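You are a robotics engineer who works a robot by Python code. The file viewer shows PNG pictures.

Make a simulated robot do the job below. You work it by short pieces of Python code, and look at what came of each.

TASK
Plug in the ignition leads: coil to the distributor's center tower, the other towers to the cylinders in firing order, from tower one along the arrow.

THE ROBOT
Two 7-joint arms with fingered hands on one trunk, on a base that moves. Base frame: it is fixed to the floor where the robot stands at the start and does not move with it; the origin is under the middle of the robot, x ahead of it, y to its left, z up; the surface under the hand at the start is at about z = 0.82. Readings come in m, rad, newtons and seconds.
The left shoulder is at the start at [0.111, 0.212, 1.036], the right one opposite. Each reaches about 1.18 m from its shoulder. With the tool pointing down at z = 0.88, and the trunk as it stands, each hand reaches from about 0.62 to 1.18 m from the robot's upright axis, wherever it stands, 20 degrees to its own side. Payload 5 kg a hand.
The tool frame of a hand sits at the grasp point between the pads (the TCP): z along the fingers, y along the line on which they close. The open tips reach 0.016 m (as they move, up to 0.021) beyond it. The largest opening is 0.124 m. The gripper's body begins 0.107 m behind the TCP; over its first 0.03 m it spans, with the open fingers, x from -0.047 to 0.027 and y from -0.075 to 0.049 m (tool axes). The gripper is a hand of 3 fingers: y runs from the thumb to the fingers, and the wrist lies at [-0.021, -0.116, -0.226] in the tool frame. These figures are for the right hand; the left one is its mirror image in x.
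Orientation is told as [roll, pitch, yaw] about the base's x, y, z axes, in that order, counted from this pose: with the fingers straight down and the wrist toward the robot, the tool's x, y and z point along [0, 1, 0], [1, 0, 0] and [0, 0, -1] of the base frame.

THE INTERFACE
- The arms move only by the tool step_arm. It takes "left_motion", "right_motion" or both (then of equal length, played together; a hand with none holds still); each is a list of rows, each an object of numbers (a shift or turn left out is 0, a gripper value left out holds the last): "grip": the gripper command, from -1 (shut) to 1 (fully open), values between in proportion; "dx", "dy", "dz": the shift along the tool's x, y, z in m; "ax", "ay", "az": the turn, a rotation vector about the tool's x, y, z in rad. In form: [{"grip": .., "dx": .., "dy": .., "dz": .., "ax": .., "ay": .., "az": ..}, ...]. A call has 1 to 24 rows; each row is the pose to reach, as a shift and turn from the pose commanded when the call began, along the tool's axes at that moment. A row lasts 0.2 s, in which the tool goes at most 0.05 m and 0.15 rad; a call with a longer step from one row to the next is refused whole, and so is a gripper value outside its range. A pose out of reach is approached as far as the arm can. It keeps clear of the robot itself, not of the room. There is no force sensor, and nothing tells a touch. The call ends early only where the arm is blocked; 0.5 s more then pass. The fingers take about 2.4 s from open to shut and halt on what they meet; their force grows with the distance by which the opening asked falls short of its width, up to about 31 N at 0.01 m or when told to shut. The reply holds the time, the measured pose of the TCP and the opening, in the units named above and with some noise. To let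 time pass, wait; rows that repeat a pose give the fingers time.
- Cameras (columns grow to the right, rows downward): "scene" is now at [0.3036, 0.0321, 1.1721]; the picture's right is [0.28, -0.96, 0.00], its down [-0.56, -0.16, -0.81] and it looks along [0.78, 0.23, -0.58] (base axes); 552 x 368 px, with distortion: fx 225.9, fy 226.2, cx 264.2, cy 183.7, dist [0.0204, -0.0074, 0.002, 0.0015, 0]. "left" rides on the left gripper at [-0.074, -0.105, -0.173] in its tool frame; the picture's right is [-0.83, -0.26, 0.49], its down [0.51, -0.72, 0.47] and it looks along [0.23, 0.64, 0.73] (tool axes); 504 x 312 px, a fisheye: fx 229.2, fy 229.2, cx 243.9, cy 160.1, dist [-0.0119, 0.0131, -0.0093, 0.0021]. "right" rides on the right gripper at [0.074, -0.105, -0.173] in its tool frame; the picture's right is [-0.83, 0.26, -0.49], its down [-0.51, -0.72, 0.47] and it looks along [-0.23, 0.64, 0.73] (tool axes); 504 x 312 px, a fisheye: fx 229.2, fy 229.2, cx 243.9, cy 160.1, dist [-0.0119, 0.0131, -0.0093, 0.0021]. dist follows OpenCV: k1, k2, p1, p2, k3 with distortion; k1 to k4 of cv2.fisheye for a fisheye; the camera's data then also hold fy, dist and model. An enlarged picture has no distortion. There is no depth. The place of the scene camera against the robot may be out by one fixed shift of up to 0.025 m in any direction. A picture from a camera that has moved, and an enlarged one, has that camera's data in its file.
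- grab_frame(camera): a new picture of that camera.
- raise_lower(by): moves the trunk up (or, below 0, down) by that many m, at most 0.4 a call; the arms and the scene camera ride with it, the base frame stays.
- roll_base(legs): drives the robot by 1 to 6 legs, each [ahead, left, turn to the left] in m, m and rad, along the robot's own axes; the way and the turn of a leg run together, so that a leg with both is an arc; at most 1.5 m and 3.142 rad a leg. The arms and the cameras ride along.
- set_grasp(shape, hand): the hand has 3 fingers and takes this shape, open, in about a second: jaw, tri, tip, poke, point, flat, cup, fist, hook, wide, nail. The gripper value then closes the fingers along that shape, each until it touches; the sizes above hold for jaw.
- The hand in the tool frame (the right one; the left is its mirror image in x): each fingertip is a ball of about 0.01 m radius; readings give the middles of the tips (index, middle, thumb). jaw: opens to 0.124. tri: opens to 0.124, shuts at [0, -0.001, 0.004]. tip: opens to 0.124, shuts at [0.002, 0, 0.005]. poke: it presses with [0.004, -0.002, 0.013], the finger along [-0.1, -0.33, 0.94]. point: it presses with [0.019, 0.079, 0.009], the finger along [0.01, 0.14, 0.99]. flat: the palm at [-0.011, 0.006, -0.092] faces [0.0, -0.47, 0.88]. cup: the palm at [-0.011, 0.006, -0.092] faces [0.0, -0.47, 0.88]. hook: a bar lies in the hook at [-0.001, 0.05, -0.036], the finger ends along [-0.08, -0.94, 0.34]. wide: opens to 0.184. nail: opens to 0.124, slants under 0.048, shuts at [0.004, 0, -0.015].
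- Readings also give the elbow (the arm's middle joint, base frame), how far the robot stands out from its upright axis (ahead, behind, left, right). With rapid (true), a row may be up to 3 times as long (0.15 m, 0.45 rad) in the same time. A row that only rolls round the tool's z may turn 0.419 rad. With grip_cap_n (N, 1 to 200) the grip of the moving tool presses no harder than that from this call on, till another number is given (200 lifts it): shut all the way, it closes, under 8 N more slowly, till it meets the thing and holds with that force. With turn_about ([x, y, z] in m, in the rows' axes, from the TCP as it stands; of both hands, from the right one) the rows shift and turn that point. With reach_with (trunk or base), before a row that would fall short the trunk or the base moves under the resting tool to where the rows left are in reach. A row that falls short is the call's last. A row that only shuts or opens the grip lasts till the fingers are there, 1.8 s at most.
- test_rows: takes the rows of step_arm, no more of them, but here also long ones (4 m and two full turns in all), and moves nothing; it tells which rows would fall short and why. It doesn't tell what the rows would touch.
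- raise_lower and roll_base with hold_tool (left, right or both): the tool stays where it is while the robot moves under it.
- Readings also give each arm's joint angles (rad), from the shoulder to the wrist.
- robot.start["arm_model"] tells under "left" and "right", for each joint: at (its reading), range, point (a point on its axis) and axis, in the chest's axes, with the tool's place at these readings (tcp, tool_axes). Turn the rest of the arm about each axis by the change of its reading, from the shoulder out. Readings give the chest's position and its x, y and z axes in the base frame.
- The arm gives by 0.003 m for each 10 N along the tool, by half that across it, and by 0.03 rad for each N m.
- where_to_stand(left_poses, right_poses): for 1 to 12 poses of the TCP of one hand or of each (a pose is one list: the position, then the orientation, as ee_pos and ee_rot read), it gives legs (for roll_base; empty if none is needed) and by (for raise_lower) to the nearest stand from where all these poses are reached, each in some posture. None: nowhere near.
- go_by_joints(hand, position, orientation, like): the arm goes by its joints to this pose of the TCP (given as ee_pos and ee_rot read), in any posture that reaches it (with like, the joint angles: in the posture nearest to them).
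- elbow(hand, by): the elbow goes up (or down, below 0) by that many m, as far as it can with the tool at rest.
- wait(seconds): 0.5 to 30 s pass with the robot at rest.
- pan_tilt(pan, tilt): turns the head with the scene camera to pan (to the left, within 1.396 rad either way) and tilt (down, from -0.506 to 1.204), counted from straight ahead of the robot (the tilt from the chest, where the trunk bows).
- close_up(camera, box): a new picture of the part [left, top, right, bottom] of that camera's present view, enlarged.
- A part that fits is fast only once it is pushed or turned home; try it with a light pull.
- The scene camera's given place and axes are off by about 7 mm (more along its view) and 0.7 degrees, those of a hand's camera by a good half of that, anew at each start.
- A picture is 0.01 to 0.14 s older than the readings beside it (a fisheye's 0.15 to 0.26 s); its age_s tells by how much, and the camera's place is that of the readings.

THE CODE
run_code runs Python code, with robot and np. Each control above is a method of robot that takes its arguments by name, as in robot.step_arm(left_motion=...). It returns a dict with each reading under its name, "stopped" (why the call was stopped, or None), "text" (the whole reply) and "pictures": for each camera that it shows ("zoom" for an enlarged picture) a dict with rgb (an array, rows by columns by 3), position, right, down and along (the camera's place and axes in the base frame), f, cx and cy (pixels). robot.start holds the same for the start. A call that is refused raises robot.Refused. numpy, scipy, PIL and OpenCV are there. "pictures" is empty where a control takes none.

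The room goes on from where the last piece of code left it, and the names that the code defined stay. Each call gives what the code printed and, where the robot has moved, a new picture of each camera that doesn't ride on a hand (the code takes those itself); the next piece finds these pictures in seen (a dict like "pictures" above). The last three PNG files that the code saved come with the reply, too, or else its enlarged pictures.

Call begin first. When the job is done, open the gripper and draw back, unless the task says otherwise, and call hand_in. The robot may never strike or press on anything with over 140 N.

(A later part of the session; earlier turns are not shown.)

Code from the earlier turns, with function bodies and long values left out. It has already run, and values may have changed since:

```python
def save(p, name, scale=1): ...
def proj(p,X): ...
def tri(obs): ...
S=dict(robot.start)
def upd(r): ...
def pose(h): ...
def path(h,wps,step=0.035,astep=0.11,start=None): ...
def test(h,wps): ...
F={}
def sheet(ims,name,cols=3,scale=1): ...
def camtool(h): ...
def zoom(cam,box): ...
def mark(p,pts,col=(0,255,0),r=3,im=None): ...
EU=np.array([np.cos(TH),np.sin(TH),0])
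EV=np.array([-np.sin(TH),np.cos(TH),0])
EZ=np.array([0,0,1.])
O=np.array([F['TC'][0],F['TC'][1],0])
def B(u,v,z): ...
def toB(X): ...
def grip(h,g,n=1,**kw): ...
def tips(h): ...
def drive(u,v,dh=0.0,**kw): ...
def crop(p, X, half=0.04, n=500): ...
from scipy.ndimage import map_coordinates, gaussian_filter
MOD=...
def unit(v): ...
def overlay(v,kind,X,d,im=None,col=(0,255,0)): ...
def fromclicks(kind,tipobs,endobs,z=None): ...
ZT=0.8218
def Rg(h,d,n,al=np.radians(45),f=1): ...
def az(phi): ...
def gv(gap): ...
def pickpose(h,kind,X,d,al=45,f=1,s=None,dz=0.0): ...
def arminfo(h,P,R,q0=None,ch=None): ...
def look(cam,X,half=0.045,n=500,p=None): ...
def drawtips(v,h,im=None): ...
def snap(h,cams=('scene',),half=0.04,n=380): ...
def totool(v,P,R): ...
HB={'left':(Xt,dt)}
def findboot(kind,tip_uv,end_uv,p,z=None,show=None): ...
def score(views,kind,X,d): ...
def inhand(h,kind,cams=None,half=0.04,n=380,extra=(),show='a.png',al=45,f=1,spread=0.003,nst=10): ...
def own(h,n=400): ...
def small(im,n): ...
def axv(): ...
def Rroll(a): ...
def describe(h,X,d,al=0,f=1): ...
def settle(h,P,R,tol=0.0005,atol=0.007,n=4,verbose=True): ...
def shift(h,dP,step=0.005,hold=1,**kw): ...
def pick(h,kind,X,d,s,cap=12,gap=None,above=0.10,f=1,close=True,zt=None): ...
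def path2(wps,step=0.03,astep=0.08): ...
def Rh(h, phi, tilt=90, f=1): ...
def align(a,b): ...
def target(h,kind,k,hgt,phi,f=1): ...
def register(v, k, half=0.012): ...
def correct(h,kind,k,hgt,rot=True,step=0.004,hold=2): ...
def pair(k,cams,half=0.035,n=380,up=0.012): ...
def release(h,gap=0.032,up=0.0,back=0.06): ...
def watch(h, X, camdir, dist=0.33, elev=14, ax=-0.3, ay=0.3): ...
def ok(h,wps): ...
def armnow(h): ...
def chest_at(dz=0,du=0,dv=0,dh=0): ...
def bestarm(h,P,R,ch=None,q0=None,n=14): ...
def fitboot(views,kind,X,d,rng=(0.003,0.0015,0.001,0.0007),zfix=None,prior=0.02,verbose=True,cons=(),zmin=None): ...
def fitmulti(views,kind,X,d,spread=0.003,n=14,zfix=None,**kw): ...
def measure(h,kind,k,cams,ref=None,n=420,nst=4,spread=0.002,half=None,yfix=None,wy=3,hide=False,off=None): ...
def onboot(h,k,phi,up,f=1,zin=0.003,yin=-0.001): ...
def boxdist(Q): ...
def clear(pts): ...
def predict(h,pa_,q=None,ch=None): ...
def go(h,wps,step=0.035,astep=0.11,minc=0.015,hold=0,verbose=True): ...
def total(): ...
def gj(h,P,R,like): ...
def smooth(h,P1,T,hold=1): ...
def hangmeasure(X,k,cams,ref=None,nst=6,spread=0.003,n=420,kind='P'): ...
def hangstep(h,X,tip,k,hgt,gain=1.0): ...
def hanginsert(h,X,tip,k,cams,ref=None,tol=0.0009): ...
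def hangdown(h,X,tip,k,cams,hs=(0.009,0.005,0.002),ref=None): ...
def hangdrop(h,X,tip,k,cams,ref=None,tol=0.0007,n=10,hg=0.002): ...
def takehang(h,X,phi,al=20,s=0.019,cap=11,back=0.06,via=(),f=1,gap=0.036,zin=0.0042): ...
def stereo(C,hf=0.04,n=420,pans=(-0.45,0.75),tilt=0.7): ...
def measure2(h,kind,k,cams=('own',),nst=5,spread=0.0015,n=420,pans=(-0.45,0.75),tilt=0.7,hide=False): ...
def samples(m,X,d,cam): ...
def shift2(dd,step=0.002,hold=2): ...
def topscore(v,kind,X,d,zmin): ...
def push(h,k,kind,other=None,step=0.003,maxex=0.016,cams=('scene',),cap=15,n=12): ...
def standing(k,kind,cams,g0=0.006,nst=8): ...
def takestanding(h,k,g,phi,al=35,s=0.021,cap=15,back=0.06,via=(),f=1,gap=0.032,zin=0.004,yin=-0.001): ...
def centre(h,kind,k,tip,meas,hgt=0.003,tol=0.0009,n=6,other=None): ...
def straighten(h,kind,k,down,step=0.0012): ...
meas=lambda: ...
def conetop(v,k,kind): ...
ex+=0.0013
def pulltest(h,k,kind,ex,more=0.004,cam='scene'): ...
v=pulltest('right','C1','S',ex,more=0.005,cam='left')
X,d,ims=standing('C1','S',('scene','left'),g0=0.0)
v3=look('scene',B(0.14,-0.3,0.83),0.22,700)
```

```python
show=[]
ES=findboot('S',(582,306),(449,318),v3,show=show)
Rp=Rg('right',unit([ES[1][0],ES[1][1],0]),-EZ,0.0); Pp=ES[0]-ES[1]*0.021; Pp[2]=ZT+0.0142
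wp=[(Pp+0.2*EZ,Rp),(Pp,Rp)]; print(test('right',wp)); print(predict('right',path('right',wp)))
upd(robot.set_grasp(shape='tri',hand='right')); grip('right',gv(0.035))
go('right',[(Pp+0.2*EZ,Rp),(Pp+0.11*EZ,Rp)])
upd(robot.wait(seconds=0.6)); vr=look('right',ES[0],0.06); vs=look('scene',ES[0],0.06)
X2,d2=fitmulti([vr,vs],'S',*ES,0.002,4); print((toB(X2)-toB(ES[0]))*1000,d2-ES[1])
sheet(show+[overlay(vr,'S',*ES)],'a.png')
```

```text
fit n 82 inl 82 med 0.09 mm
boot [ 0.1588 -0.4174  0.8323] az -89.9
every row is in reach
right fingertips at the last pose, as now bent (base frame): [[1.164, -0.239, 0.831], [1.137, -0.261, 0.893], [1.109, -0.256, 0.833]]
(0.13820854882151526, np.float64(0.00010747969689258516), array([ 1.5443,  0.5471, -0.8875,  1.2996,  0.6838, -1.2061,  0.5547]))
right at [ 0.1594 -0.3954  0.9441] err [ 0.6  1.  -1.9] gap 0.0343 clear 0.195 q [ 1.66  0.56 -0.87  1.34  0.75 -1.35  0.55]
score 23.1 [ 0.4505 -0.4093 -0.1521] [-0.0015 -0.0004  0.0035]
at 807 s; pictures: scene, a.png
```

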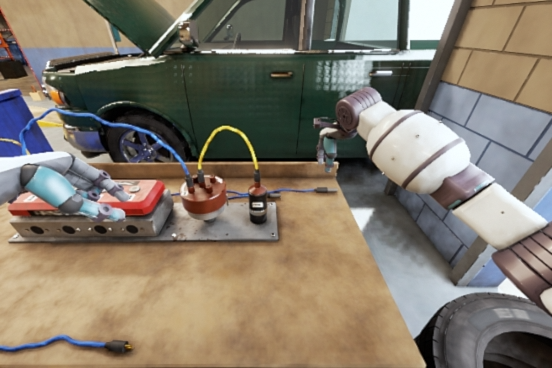

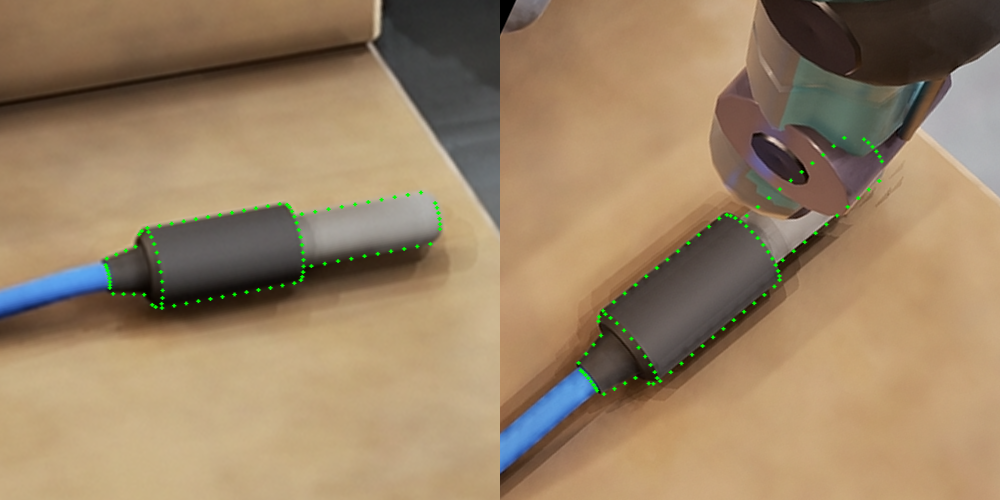

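```python
PR,RR=pick('right','S',*ES,s=0.021,cap=12)
shift('right',0.02*EZ); upd(robot.wait(seconds=0.5)); o1=own('right')
assert S['right_finger_gap']>0.011
go('right',[(B(0.155,-0.37,1.0),Rh('right',90,0)),(B(0.15,-0.27,1.2),Rh('right',115,-45)),(B(0.15,-0.17,1.29),Rh('right',145,-90))],step=0.03,astep=0.09)
go('right',[(B(0.14,-0.13,1.36),None)],step=0.012); go('right',[(B(0.13,-0.10,1.53),None)],step=0.025); upd(robot.wait(seconds=1))
sheet([o1,own('right'),look('scene',B(0.1,-0.1,1.05),0.3,504)],'a.png')
```

```text
right at [ 1.1383 -0.2473  0.869 ] [0.002 0.004 0.268] err [-0.3393  0.7894  3.    ] mm 0.005 gap 0.0343
right settled [np.float64(0.5)] err [-0.2 -0.2 -0.4] 0.002 gap 0.0343 elbow [-0.35 -0.61  1.  ]
down: err [-2.1 -0.3  0.1]
gap 0.0165 [ 0.0119  0.0168  0.005  -0.0125  0.0156  0.0054  0.     -0.0212  0.0033]
right at [ 0.1489 -0.1695  1.288 ] err [-1.1  0.5 -2. ] gap 0.0145 clear 0.235 q [ 2.17  0.4  -1.44  1.65  0.14 -1.23 -0.16]
right at [ 0.1398 -0.129   1.3614] err [-0.2  1.   1.4] gap 0.0145 clear 0.289 q [ 2.25  0.31 -1.4   1.58  0.23 -1.27 -0.23]
right at [ 0.1298 -0.1002  1.5301] err [-0.2 -0.2  0.1] gap 0.0151 clear 0.402 q [ 2.44  0.18 -1.29  1.35  0.42 -1.26 -0.42]
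at 828 s; pictures: scene, a.png
```

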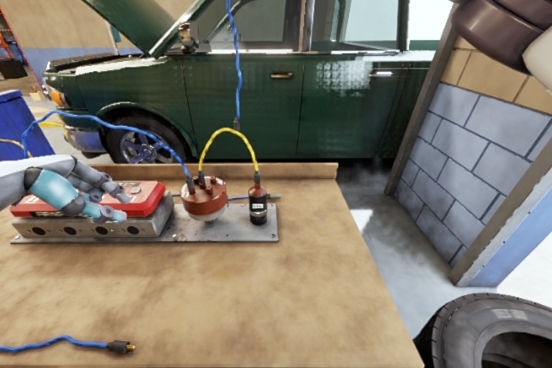

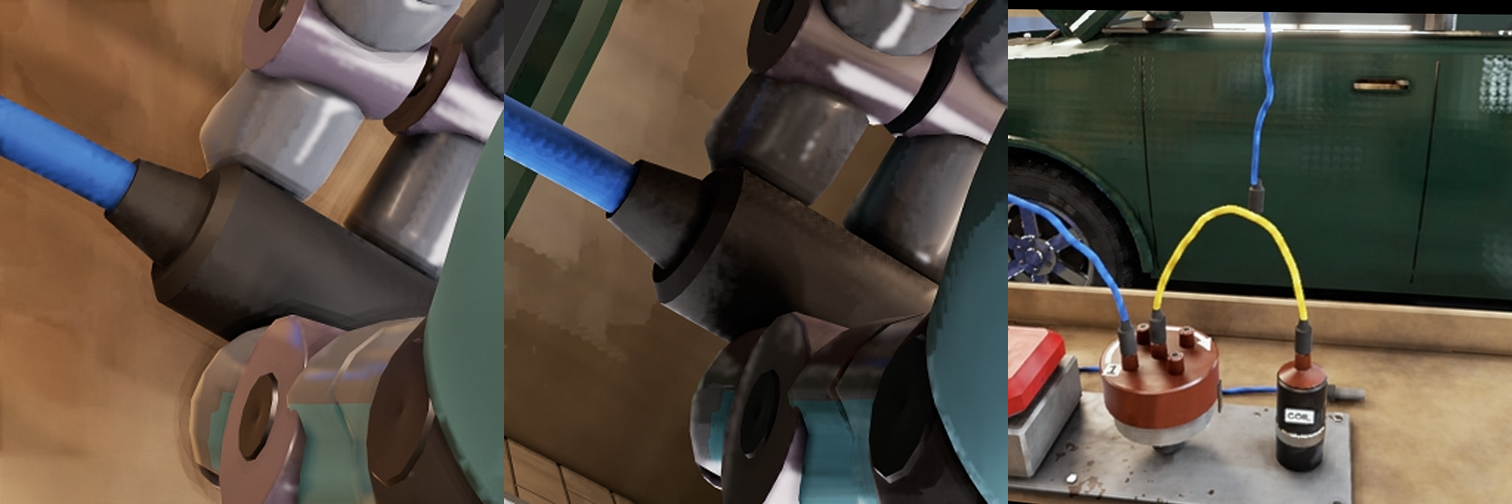

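```python
upd(robot.pan_tilt(pan=0.45,tilt=0.5)); upd(robot.wait(seconds=0.5)); sA=zoom('scene',[130,80,400,260])
drive(-0.80,-0.04,0); drive(-0.80,0.28,0,hold_tool='right'); print(toB(pose('right')[0]),toB(pose('left')[0]),S['right_finger_gap'])
upd(robot.pan_tilt(pan=0.0,tilt=0.5)); upd(robot.wait(seconds=0.5)); sB=zoom('scene',[140,80,410,260])
from scipy.ndimage import distance_transform_edt
def bluedist(v):
    a=v['rgb'].astype(int); m=(a[...,2]-a[...,0]>70)&(a[...,1]-a[...,0]>25); return distance_transform_edt(~m)
dA,dB=bluedist(sA),bluedist(sB); L1=[]
for v_ in np.arange(0.05,0.46,0.03):
    U,Z=np.meshgrid(np.arange(-0.12,0.1,0.003),np.arange(1.03,1.25,0.003)); Xs=O+U.ravel()[:,None]*EU+v_*EV+Z.ravel()[:,None]*EZ
    c=sum(map_coordinates(D,proj(s,Xs).T[::-1],order=1,cval=99) for D,s in((dA,sA),(dB,sB))); i=np.where(c<=c.min()+0.3)[0]; L1.append(toB(Xs[i].mean(0))); print(L1[-1].round(3),round(c.min(),1),len(i))
sheet([sA,sB],'a.png')
```

```text
base [-0.7945 -0.0368 -0.006 ]
base [-0.8023  0.2811 -0.008 ]
[0.1325 0.0301 1.5308] [-0.2276  0.5307  1.0787] 0.0144
[-0.018  0.05   1.08 ] 0.0 24
[-0.015  0.08   1.108] 0.0 19
[-0.008  0.11   1.133] 0.0 22
[-0.004  0.14   1.143] 0.0 31
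[-0.005  0.17   1.149] 0.0 58
[0.013 0.2   1.145] 0.0 32
[0.009 0.23  1.163] 0.0 20
[-0.005  0.26   1.175] 0.0 63
[0.031 0.29  1.163] 0.0 75
[0.011 0.32  1.179] 0.0 33
[0.039 0.35  1.171] 0.0 32
[0.024 0.38  1.159] 0.0 8
[0.022 0.41  1.146] 0.0 7
[0.018 0.44  1.123] 0.0 12
at 844 s; pictures: scene, a.png
```

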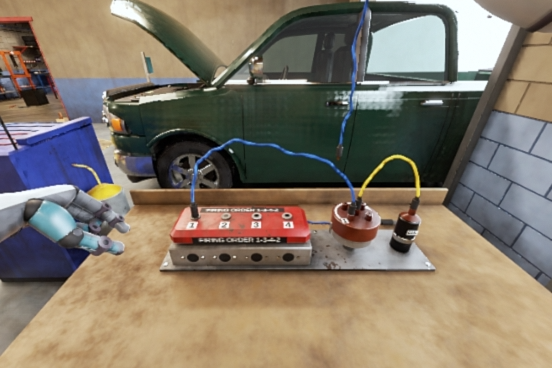

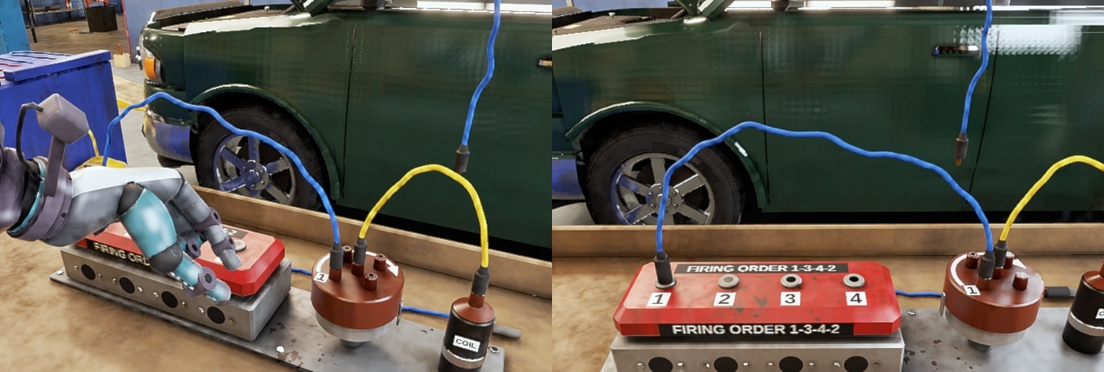

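```python
Pw,Rw=watch('left',F['T3']+0.02*EZ,-72,0.37,21,-0.35,0.25); Pw[2]=max(Pw[2],1.012); print(toB(Pw),toB(Pw+Rw@camtool('left')[0]))
wp=[(Pw-0.14*EU+0.05*EV+0.02*EZ,Rw),(Pw,Rw)]; print(predict('left',path('left',wp)))
Rt=Rg('left',-EZ,az(-95),np.radians(20)); print(predict('left',path('left',wp+[(F['T3']+0.02*EZ,Rt)])))
go('left',wp,step=0.025)
smooth('right',B(0.05,0.05,1.515),1.7); upd(robot.pan_tilt(pan=-0.2,tilt=0.5)); upd(robot.wait(seconds=2))
C=B(0.05,0.04,1.04); ia=[look('scene',C,0.07,450),look('left',C,0.07,450)]; sheet(ia,'a.png')
```

```text
[0.0096 0.2097 1.012 ] [-0.0814  0.3541  1.1435]
(0.029067267349971823, np.float64(0.00012403406230063936), array([ 1.2775,  0.5333, -0.7096,  1.7674,  1.114 , -0.7197,  1.2823]))
(0.021902847814215864, np.float64(0.00012403406230063936), array([ 1.3816,  0.2308, -0.8454,  1.5526,  0.9174, -0.6705,  1.247 ]))
left at [0.0108 0.2129 1.0138] err [1.2 3.2 1.8] gap 0.029 clear 0.029 q [ 1.28  0.54 -0.71  1.77  1.11 -0.71  1.28]
at 856 s; pictures: scene, a.png
```

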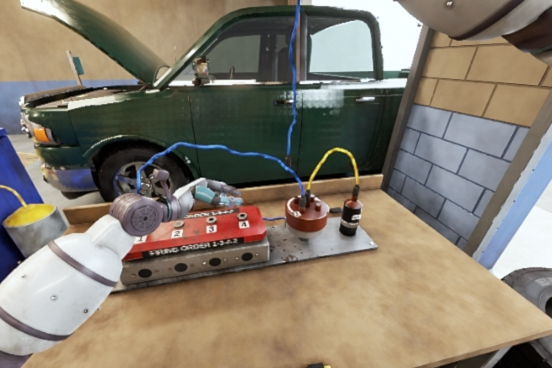

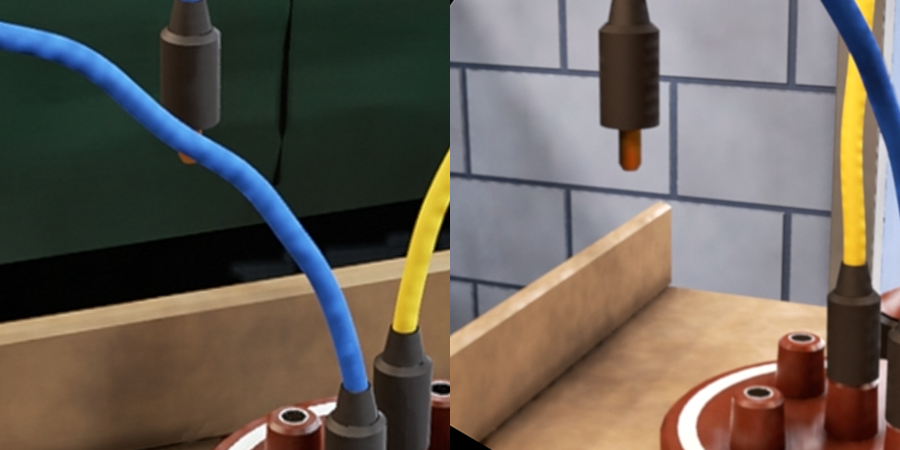

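```python
upd(robot.elbow(hand='left',by=0.14)); print(armnow('left'),S['left_joint angles'])
Tp,e=tri([(ia[0],189,162),(ia[1],180,168)]); print(toB(Tp),e); X=Tp+0.0145*EZ; tip=Tp
X=hangstep('right',X,tip,'T3',0.016); upd(robot.wait(seconds=1.5))
X,tip,ims=hangmeasure(X,'T3',('scene','left'),nst=8)
X=hangstep('right',X,tip,'T3',0.005); upd(robot.wait(seconds=1.5))
X,tip,ims2=hangmeasure(X,'T3',('scene','left'))
sheet(ims+ims2,'a.png',cols=4)
```

```text
0.05353240020886442 [1.66, 0.74, -1.279, 1.768, 1.103, -0.344, 1.637]
[0.0612 0.0479 1.0583] [0.0005584706414243668, 0.0005584706414242713]
[T3 0.73 0.2mm] [T3 0.78 0.8mm] score 30.0 tip vs socket [-3.2  1.5 16. ] lean 0.4 0.1
[T3 0.69 0.2mm] [T3 0.75 0.8mm] score 20.6 tip vs socket [ 2.9 -2.1  3.6] lean -0.2 1.1
at 868 s; pictures: scene, a.png
```

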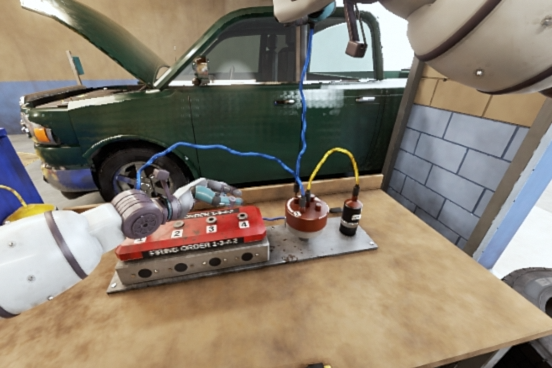

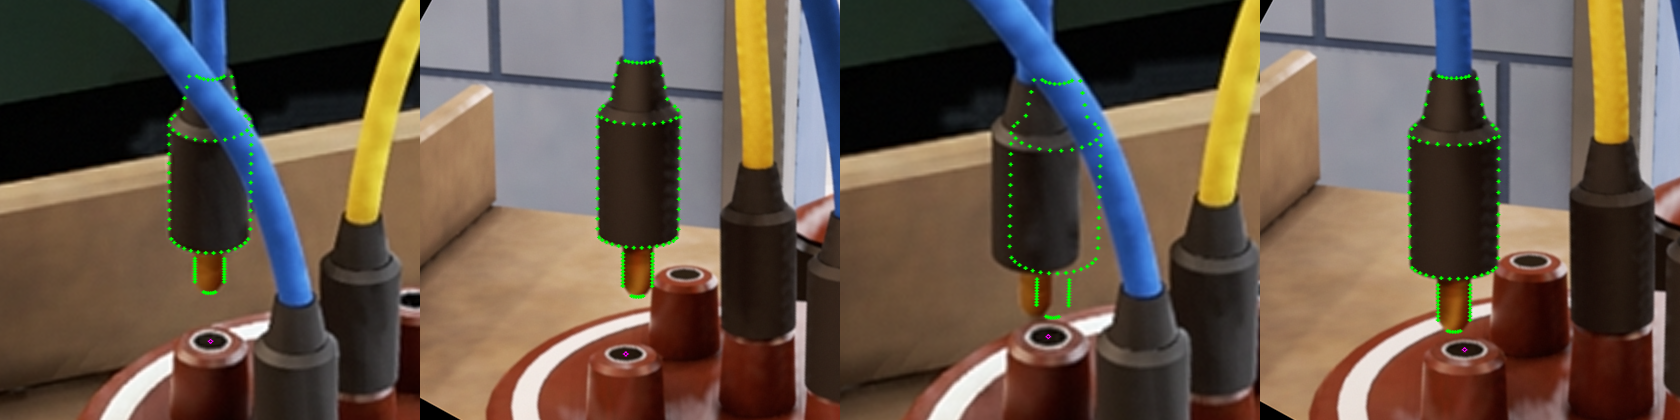

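```python
upd(robot.wait(seconds=2)); X=F['T3']+0.0185*EZ+0.002*EU+0.001*EV
for it in range(4):
    X,tip,ims=hangmeasure(X,'T3',('scene','left'),nst=12); e=F['T3']-tip
    if np.linalg.norm(e[:2])<0.0012: break
    c=np.r_[e[:2]*0.6,(e[2]+0.005)*0.7]; smooth('right',pose('right')[0]+c,1.2); X=X+c; upd(robot.wait(seconds=2.5))
XH=X.copy(); sheet(ims,'a.png',cols=4)
```

```text
[T3 0.68 0.2mm] [T3 0.76 0.8mm] score 29.5 tip vs socket [1.8 2.  5.4] lean 0.4 -0.1
[T3 0.68 0.2mm] [T3 0.75 0.9mm] score 29.6 tip vs socket [1.8 1.9 5.4] lean 0.4 -0.3
[T3 0.68 0.2mm] [T3 0.76 0.9mm] score 29.7 tip vs socket [1.7 1.9 5.4] lean 0.3 -0.3
[T3 0.69 0.2mm] [T3 0.75 0.9mm] score 28.0 tip vs socket [-2.1 -1.1  5.9] lean 0.2 -0.6
at 887 s; pictures: scene, a.png
```

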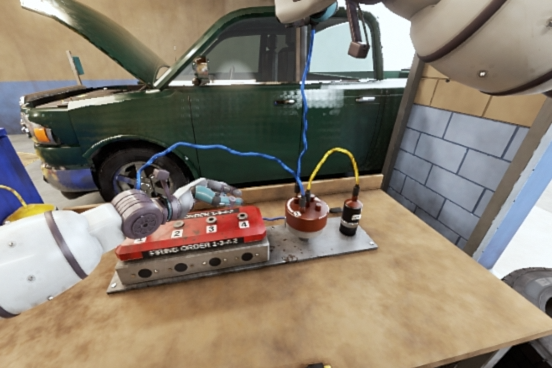

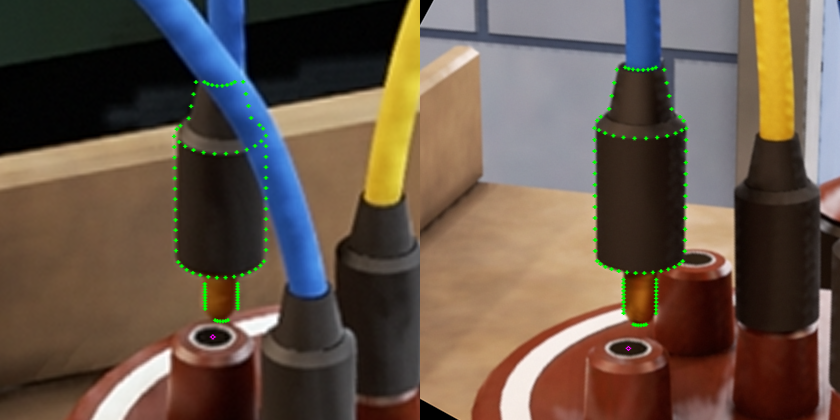

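```python
X,tip,ims=hangmeasure(X,'T3',('scene','left'),nst=10); XH=X.copy(); print(S['left_shape'])
def takehang(h,X,phi,al=20,s=0.018,cap=12,back=0.055,via=(),f=1,gap=0.029,zin=0.004,yin=-0.001):
    R=Rg(h,-EZ,az(phi),np.radians(al),f); P=X+EZ*s-R@np.array([0,yin,zin])
    grip(h,gv(gap))
    go(h,list(via)+[(P-az(phi)*back+0.008*EZ,R)],step=0.02,hold=1); settle(h,P-az(phi)*back+0.008*EZ,R,tol=0.001,n=1)
    go(h,[(P,R)],step=0.006,hold=2); settle(h,P,R,tol=0.001,n=2)
    return P,R
Pn,Rn=takehang('left',X,-97)
upd(robot.wait(seconds=1.0)); sheet(pair('T3',('scene','left'),0.04,450,0.025),'a.png')
```

```text
[T3 0.68 0.2mm] [T3 0.74 0.8mm] score 30.0 tip vs socket [ 0.1 -0.6  4.1] lean 0.5 0.0
tip
left at [0.0337 0.0863 1.0287] err [0.3 3.2 1. ] gap 0.0263 clear 0.070 q [ 1.76  0.5  -1.37  1.58  1.19 -0.32  1.46]
left settled [np.float64(3.3)] err [-0.5 -1.8 -0.6] 0.005 gap 0.0263 elbow [-0.3   0.68  1.08]
left at [0.0287 0.0296 1.0186] err [ 2.   1.  -1.1] gap 0.0263 clear 0.061 q [ 1.74  0.4  -1.34  1.54  1.03 -0.36  1.58]
left settled [np.float64(2.5), np.float64(0.6)] err [ 0.6 -0.3 -0. ] 0.005 gap 0.0263 elbow [-0.29  0.64  1.06]
at 897 s; pictures: scene, a.png
```

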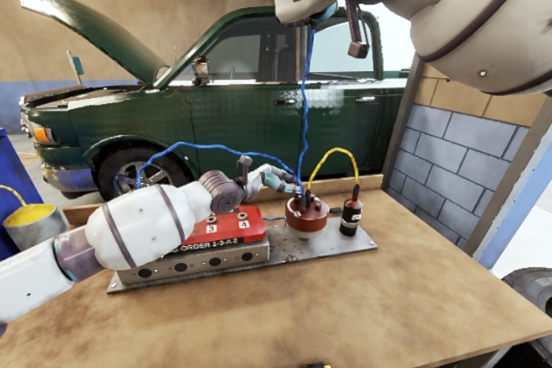

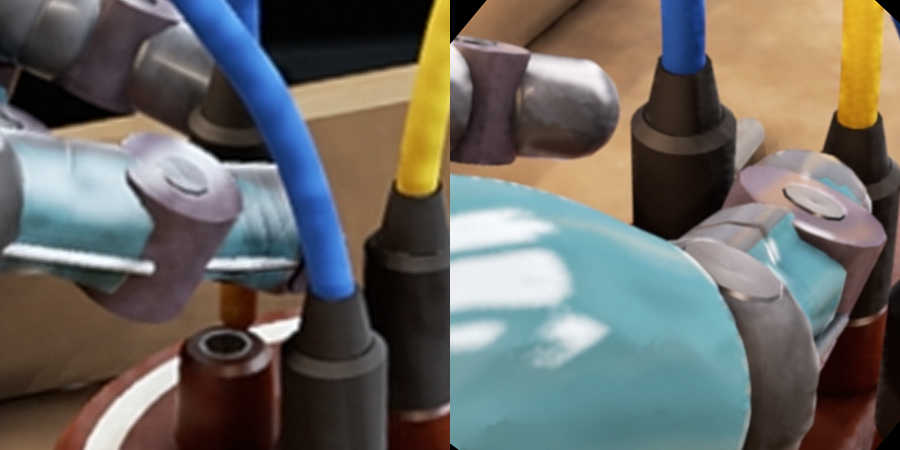

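```python
grip('left',-1,3,grip_cap_n=12); upd(robot.wait(seconds=0.6)); print(S['left_finger_gap'],tips('left').ravel())
Pm,Rm=pose('left'); HB['left']=(Rm.T@(XH-Pm),Rm.T@(-EZ))
def measure3(h,k,zface,pans=(-0.2,),nst=12,wz=3,spread=0.002,tilt=0.5,hide=False,n=450):
    kind='P'; P,R=pose(h); Xt,dt=HB[h]; X=P+R@Xt; d=R@dt; C=F[k]+0.026*EZ
    vs=(stereo(C,0.04,n,pans,tilt) if len(pans)>1 else [look('scene',C,0.04,n)])+[look(h,C,0.04,n)]; vs[-1]['w']=0.5
    cons=[] if zface is None else [(0,EZ,zface,wz)]
    X,d=fitmulti(vs,kind,X,d,spread,nst,cons=cons,zmin=F[k][2]+0.001 if hide else None); HB[h]=(R.T@(X-P),R.T@d); tip=X+d*0.0145
    print('tip vs socket',((toB(tip)-toB(F[k]))*1000).round(1),'lean u %.1f v %.1f deg'%(np.degrees(d@EU),np.degrees(d@EV)),'in hand',(HB[h][0]*1000).round(1))
    return tip,d,[mark(v,[F[k]],(255,0,255),2,overlay(v,kind,X,d)) for v in vs]
tip,d,ims=measure3('left','T3',XH[2]); sheet(ims,'a.png')
```

```text
0.0128 [-0.0026  0.0141  0.005   0.0122 -0.0026 -0.0706  0.     -0.0182  0.0028]
score 19.0 tip vs socket [ 2.3 -2.8  4.1] lean u 3.3 v -3.0 deg in hand [16.5  0.1 11. ]
at 900 s; pictures: scene, a.png
```

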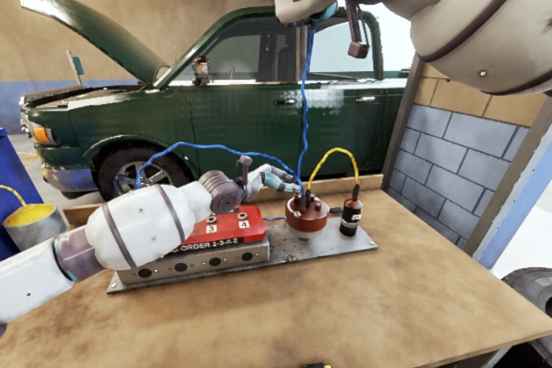

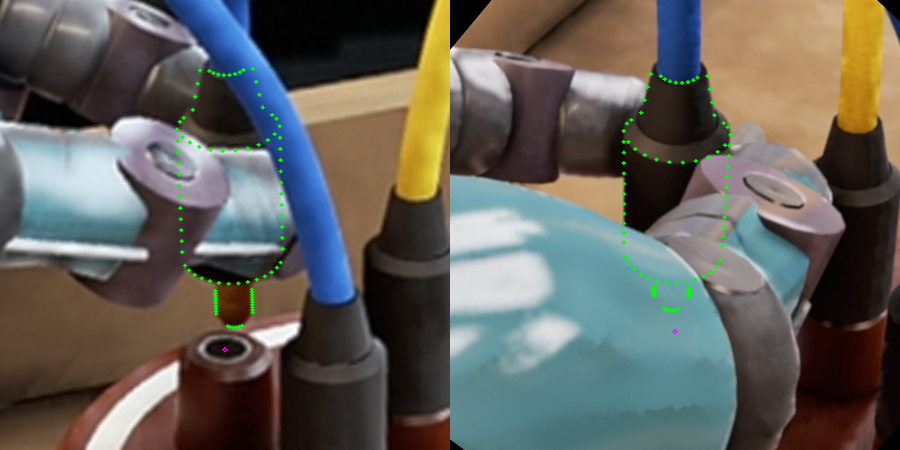

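```python
shift('right',-0.006*EZ)
correct('left','P','T3',0.003); upd(robot.wait(seconds=0.5))
P,R=pose('left'); zf=(P+R@HB['left'][0])[2]
tip,d,ims=measure3('left','T3',zf,nst=6,spread=0.0012)
e=F['T3']-tip
shift2(dict(left=np.r_[e[:2]*0.8,e[2]+0.0015]),step=0.001); upd(robot.wait(seconds=0.5))
P,R=pose('left'); zf=(P+R@HB['left'][0])[2]
tip,d,ims2=measure3('left','T3',zf,nst=6,spread=0.0012)
sheet(ims+ims2,'a.png',cols=4)
```

```text
by readings: tip [-1.1  0.3  4.4] lean 0.0 -0.1
score 17.0 tip vs socket [-1.2  0.5  4.1] lean u -1.3 v -0.8 deg in hand [16.7  0.2 10.6]
{'left': array([ 1.2, -0.9, -2.3])}
score 16.0 tip vs socket [ 0.2 -0.3  1.8] lean u 0.2 v 0.4 deg in hand [16.6  0.1 10.6]
at 904 s; pictures: scene, a.png
```

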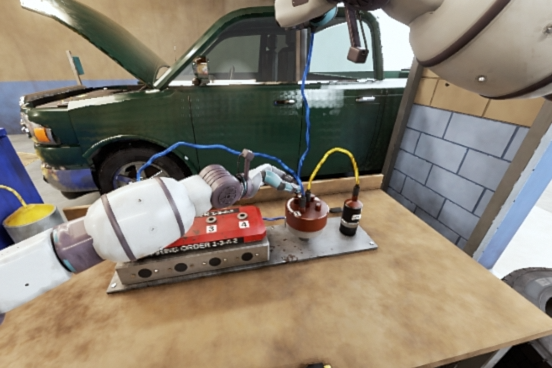

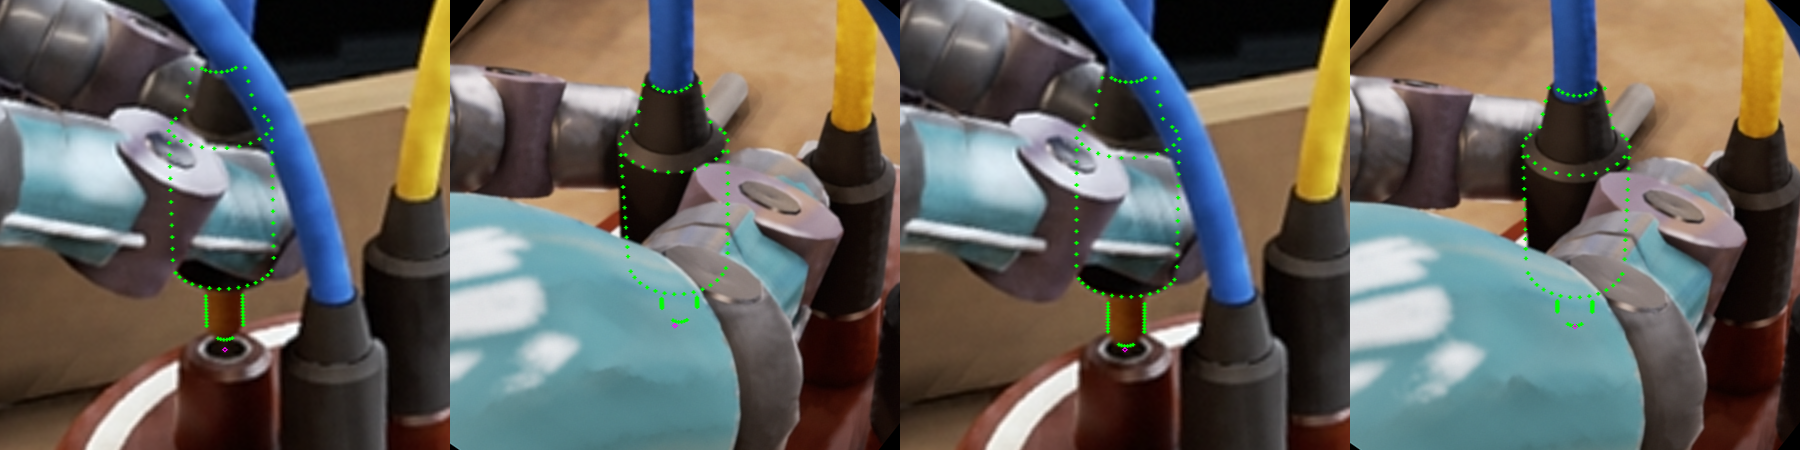

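```python
shift2(dict(left=-0.006*EZ,right=-0.005*EZ),step=0.0008); upd(robot.wait(seconds=0.5))
sheet(pair('T3',('scene','left'),0.035,450,0.02),'a.png'); print(tips('left').ravel())
```

```text
{'left': array([ 0.6,  1.2, -5.5]), 'right': array([-0.9,  0.4, -6. ])}
[-0.0026  0.0141  0.005   0.0122 -0.0015 -0.0701  0.     -0.0182  0.0028]
at 906 s; pictures: scene, a.png
```

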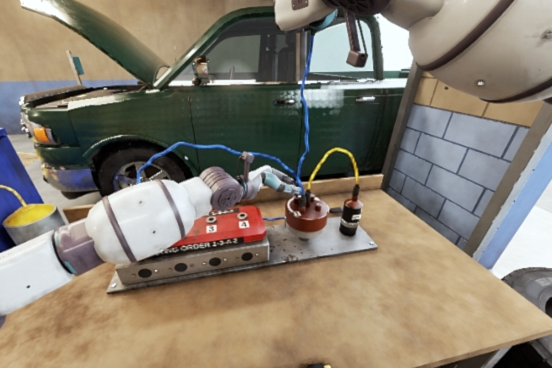

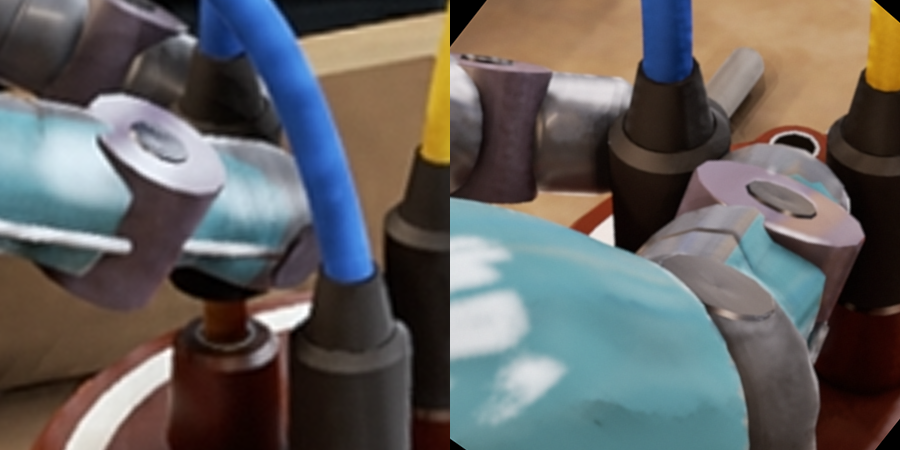

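```python
shift2(dict(left=-0.004*EZ-0.001*EV,right=-0.004*EZ),step=0.001); upd(robot.wait(seconds=0.5))
print(conetop(pair('T3',('left',),0.04,380,0.02)[0],'T3','P'),conetop(pair('T3',('scene',),0.04,380,0.02)[0],'T3','P'))
ims,ex=push('left','T3','P',other='right',cap=18,maxex=0.012,cams=('left',))
sheet(ims[-3:]+pair('T3',('scene',),0.04,380,0.02),'a.png',cols=4); print(tips('left').ravel(),armnow('left'))
```

```text
{'left': array([ 0.6, -2.2, -4.2]), 'right': array([-0.5,  0.1, -2.9])}
0.008000000000000037 0.00910000000000004
{'left': array([-0.8,  1.6, -2.9]), 'right': array([-0.6,  0.7, -1.3])}
gap 5.9 excess 0.1
{'left': array([ 0.8, -0.9, -0.9]), 'right': array([-0.2, -0. , -2.9])}
gap 4.8 excess 2.2
{'left': array([-0.5, -0.2, -0.4]), 'right': array([ 1.3, -0.5, -1.4])}
gap 4.3 excess 4.8
{'left': array([ 0.1,  0.5, -3.9]), 'right': array([-0.2,  0.5, -1.3])}
gap 2.2 excess 3.8
{'left': array([ 0.2,  1. , -1. ]), 'right': array([-0.9, -1. , -2.3])}
gap 0.1 excess 5.8
[-0.004   0.0139  0.0054  0.0122 -0.0015 -0.0701 -0.0023 -0.017   0.0028] 0.05171775439784736
at 918 s; pictures: scene, a.png
```

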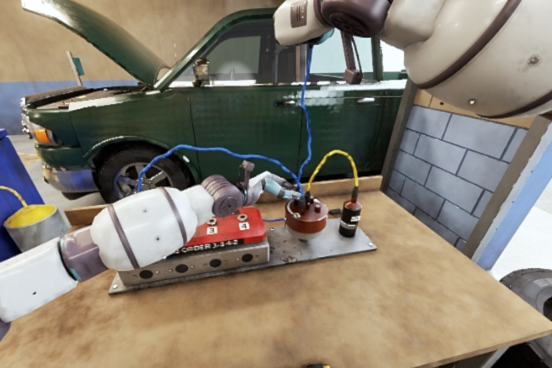

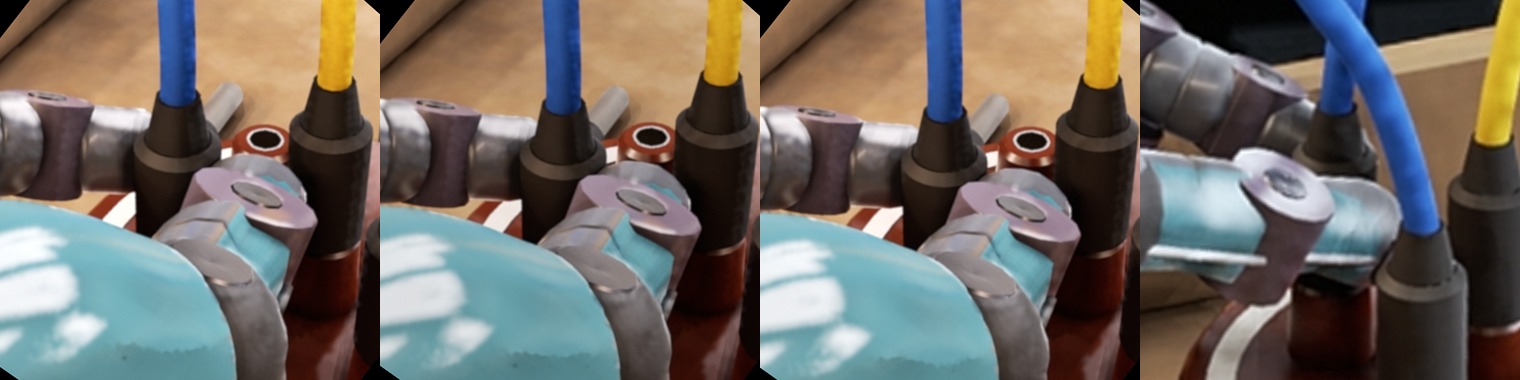

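```python
v=pulltest('left','T3','P',ex,more=0.005,cam='left')
release('left',0.028,up=0.0,back=0.06)
Pw,Rw=watch('left',F['T3']+0.02*EZ,-76,0.37,21,-0.35,0.25); Pw[2]=max(Pw[2],1.018); go('left',[(Pw,Rw)],step=0.02); upd(robot.wait(seconds=0.6))
X,d,ims=standing('T3','P',('scene','left'),g0=0.0); sheet([v]+ims+pair('T3',('left',),0.04,450,0.02),'a.png',cols=4); print(S['right_finger_gap'])
```

```text
{'left': array([-1. , -0.3, -1.7])}
{'left': array([1.4, 0.8, 1.5])}
{'left': array([-0.2, -0.7,  2.8])}
gap pressed -9.999999999998465e-05 after pull 1.5612511283791264e-17
left at [0.0222 0.2107 1.0196] err [-0.2  0.4  1.6] gap 0.0288 clear 0.058 q [ 1.73  0.72 -1.36  1.68  1.54 -0.31  1.24]
score 21.9 face vs socket [ 1.7 -0.7 -0.4] lean u 0.3 v 0.3
0.0142
at 930 s; pictures: scene, a.png
```

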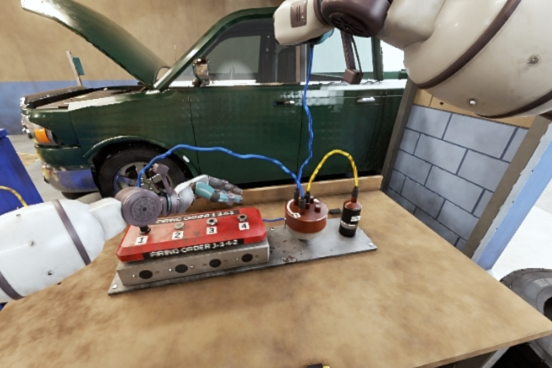

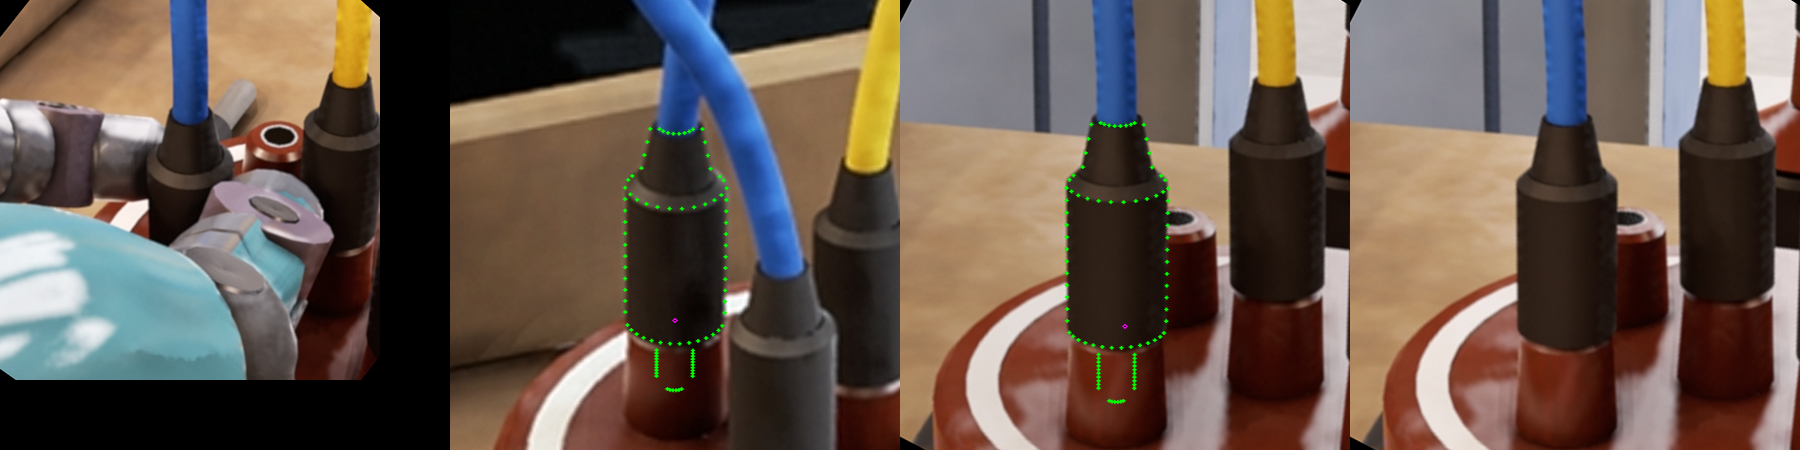

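```python
P,R=pose('left'); go('left',[(P-0.16*EU+0.04*EV+0.02*EZ,R),(B(-0.22,0.55,1.06),Rh('left',-70,70))],step=0.025)
shift('right',-0.02*EZ)
upd(robot.raise_lower(by=0.125,hold_tool='right')); drive(-0.89,0.37,0,hold_tool='right'); print(toB(pose('right')[0]),toB(pose('left')[0]),S['right_finger_gap'],S['chest position'])
wp=[(B(-0.01,0.05,1.37),Rh('right',115,-55)),(B(-0.07,0.08,1.29),Rh('right',70,-15)),(B(-0.11,0.11,1.21),Rh('right',45,20)),(B(-0.11,0.16,1.14),Rh('right',35,60)),(B(-0.08,0.22,1.07),Rh('right',35,90))]
print(test('right',wp)); print(predict('right',path('right',wp+[(B(0,0.29,1.03),Rh('right',35,90)),(B(0,0.29,0.99),Rh('right',35,90))])))
```

```text
left at [-0.2202  0.5494  1.0607] err [-0.2 -0.6  0.7] gap 0.0288 clear 0.236 q [ 1.38  1.74 -1.18  2.4  -0.21 -0.16  3.03]
base [-0.8893  0.3653 -0.012 ]
[0.0133 0.0255 1.3945] [-0.311   0.6379  1.1866] 0.0153 [-0.0616, 0.2133, 1.3486]
every row is in reach
right fingertips at the last pose, as now bent (base frame): [[0.761, 0.277, 1.083], [0.761, 0.277, 1.058], [0.732, 0.298, 1.071]]
(0.06778001527263511, np.float64(0.00019184515516748542), array([ 0.733 ,  0.3263, -0.6741,  1.5067, -0.872 , -0.6471,  2.9381]))
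at 943 s; pictures: scene
```

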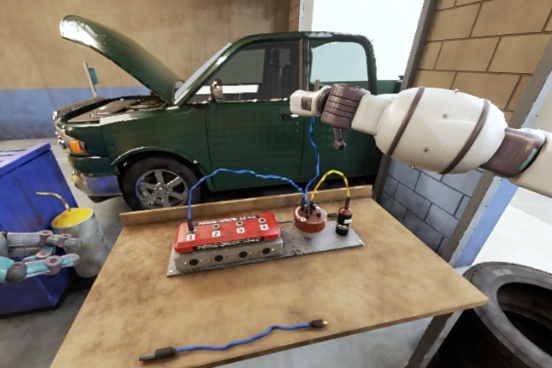

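```python
upd(robot.pan_tilt(pan=0.0,tilt=0.6))
go('right',wp[:3],step=0.025,astep=0.09); upd(robot.wait(seconds=0.5)); i1=look('scene',B(0,0.15,1.12),0.25,500)
go('right',wp[3:],step=0.02,astep=0.08); upd(robot.wait(seconds=0.5)); i2=look('scene',B(0,0.15,1.08),0.25,500)
sheet([i1,i2,own('right')],'a.png')
```

```text
right at [-0.1102  0.1093  1.2095] err [-0.2 -0.7 -0.5] gap 0.0138 clear 0.354 q [ 1.41  0.79 -0.84  1.87  0.69 -1.75  1.58]
right at [-0.0788  0.2203  1.0691] err [ 1.2  0.3 -0.9] gap 0.0141 clear 0.130 q [ 0.59  0.48 -0.53  1.87 -0.6  -0.72  2.67]
at 956 s; pictures: scene, a.png
```

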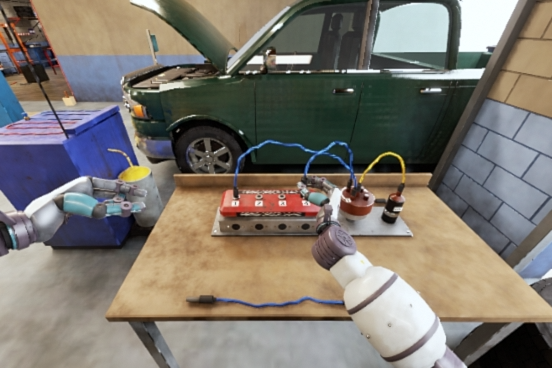

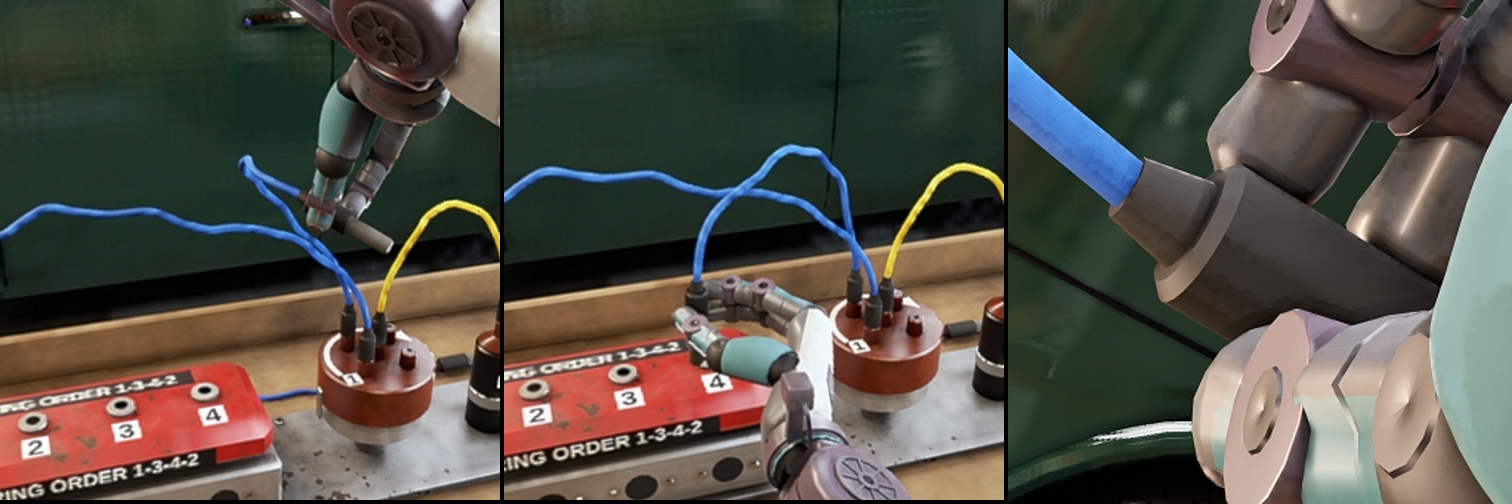

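```python
Pw,Rw=watch('left',F['C3']+0.04*EZ,-64,0.48,20,-0.35,0.2); print(toB(Pw),predict('left',path('left',[(Pw,Rw)])))
go('left',[(Pw+0.05*EZ-0.05*EU,Rw),(Pw,Rw)])
HB['right']=(np.array([-0.021,-0.001,0.0065]),unit([-1,0.0,0]))
go('right',[target('right','S','C3',0.04,35),target('right','S','C3',0.016,35)],step=0.015,hold=2); upd(robot.wait(seconds=0.6))
tip,d,ims=measure('right','S','C3',('scene','left'),nst=10,n=500,spread=0.003)
sheet(ims,'a.png')
```

```text
[-0.0951  0.561   1.0279] (0.20368439151214873, np.float64(0.00018805914675182594), array([ 1.6928,  1.0013, -1.9244,  1.55  ,  0.4994,  0.2798,  2.3858]))
left at [-0.094   0.5609  1.0301] err [ 1.1 -0.1  2.2] gap 0.0288 clear 0.205 q [ 1.88  0.93 -2.22  1.54  0.92  0.37  2.07]
right at [-0.0053  0.2862  1.0314] err [ 0.   0.7 -2. ] gap 0.014 clear 0.083 q [ 0.66  0.21 -0.46  1.59 -0.73 -0.56  2.6 ]
[C3 0.77 0.7mm] [C3 0.73 1.7mm] score 22.6 tip vs socket (u,v,z) mm [-1.3  4.5 17.4] lean u -0.3 v 2.2 deg
in hand: face x -18.0; axis y,z at index (-2.2,6.1) middle (-3.1,6.5); tilt y -2.1 z 0.8 deg; gap 14.0
at 963 s; pictures: scene, a.png
```

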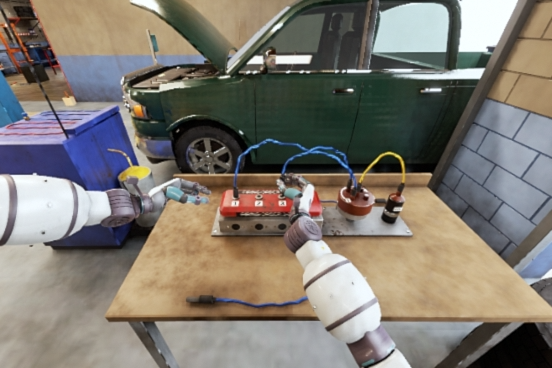

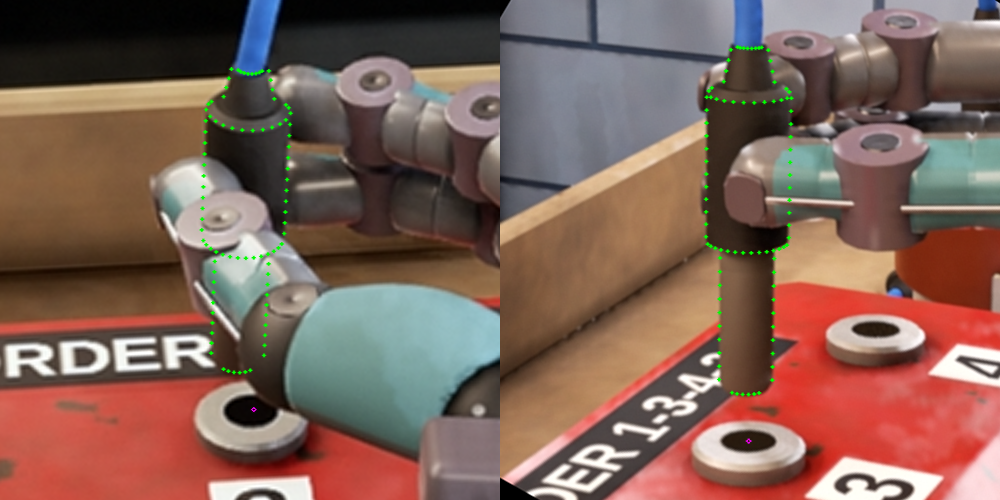

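```python
meas=lambda:measure('right','S','C3',('scene','left'),ref=(None,'C4'),nst=6)
correct('right','S','C3',0.006); upd(robot.wait(seconds=0.5)); tip,d,ims=meas()
tip,ims,good=centre('right','S','C3',tip,meas,hgt=0.0015,tol=0.0008)
print(good,toB(pose('right')[0]))
if good:
    e=F['C3']-tip; shift2(dict(right=np.r_[e[:2]*0.3,e[2]-0.005]),step=0.0007); upd(robot.wait(seconds=0.5)); ims+=pair('C3',('scene','left'),0.055,420,0.04)
sheet(ims,'a.png',cols=4)
```

```text
by readings: tip [ 0.5 -1.7  5.9] lean -0.5 -0.2
[C4 0.71 1.5mm] score 22.4 tip vs socket (u,v,z) mm [ 0.6 -2.1  5.1] lean u -0.2 v -0.3 deg
in hand: face x -18.8; axis y,z at index (-2.0,5.9) middle (-2.8,6.3); tilt y -1.9 z 1.0 deg; gap 14.0
[C4 0.68 1.6mm] score 22.7 tip vs socket (u,v,z) mm [-1.4  0.1  2.3] lean u -0.4 v -0.3 deg
in hand: face x -17.7; axis y,z at index (-1.1,6.6) middle (-2.0,6.9); tilt y -2.0 z 0.8 deg; gap 14.0
[C4 0.65 1.7mm] score 22.5 tip vs socket (u,v,z) mm [-0.3 -0.1  1.2] lean u -0.4 v -0.4 deg
in hand: face x -18.7; axis y,z at index (-1.2,6.4) middle (-2.0,6.7); tilt y -1.9 z 0.8 deg; gap 14.0
True [-0.0049  0.2853  1.0165]
{'right': array([ 1.7, -0.3, -5.6])}
at 970 s; pictures: scene, a.png
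```

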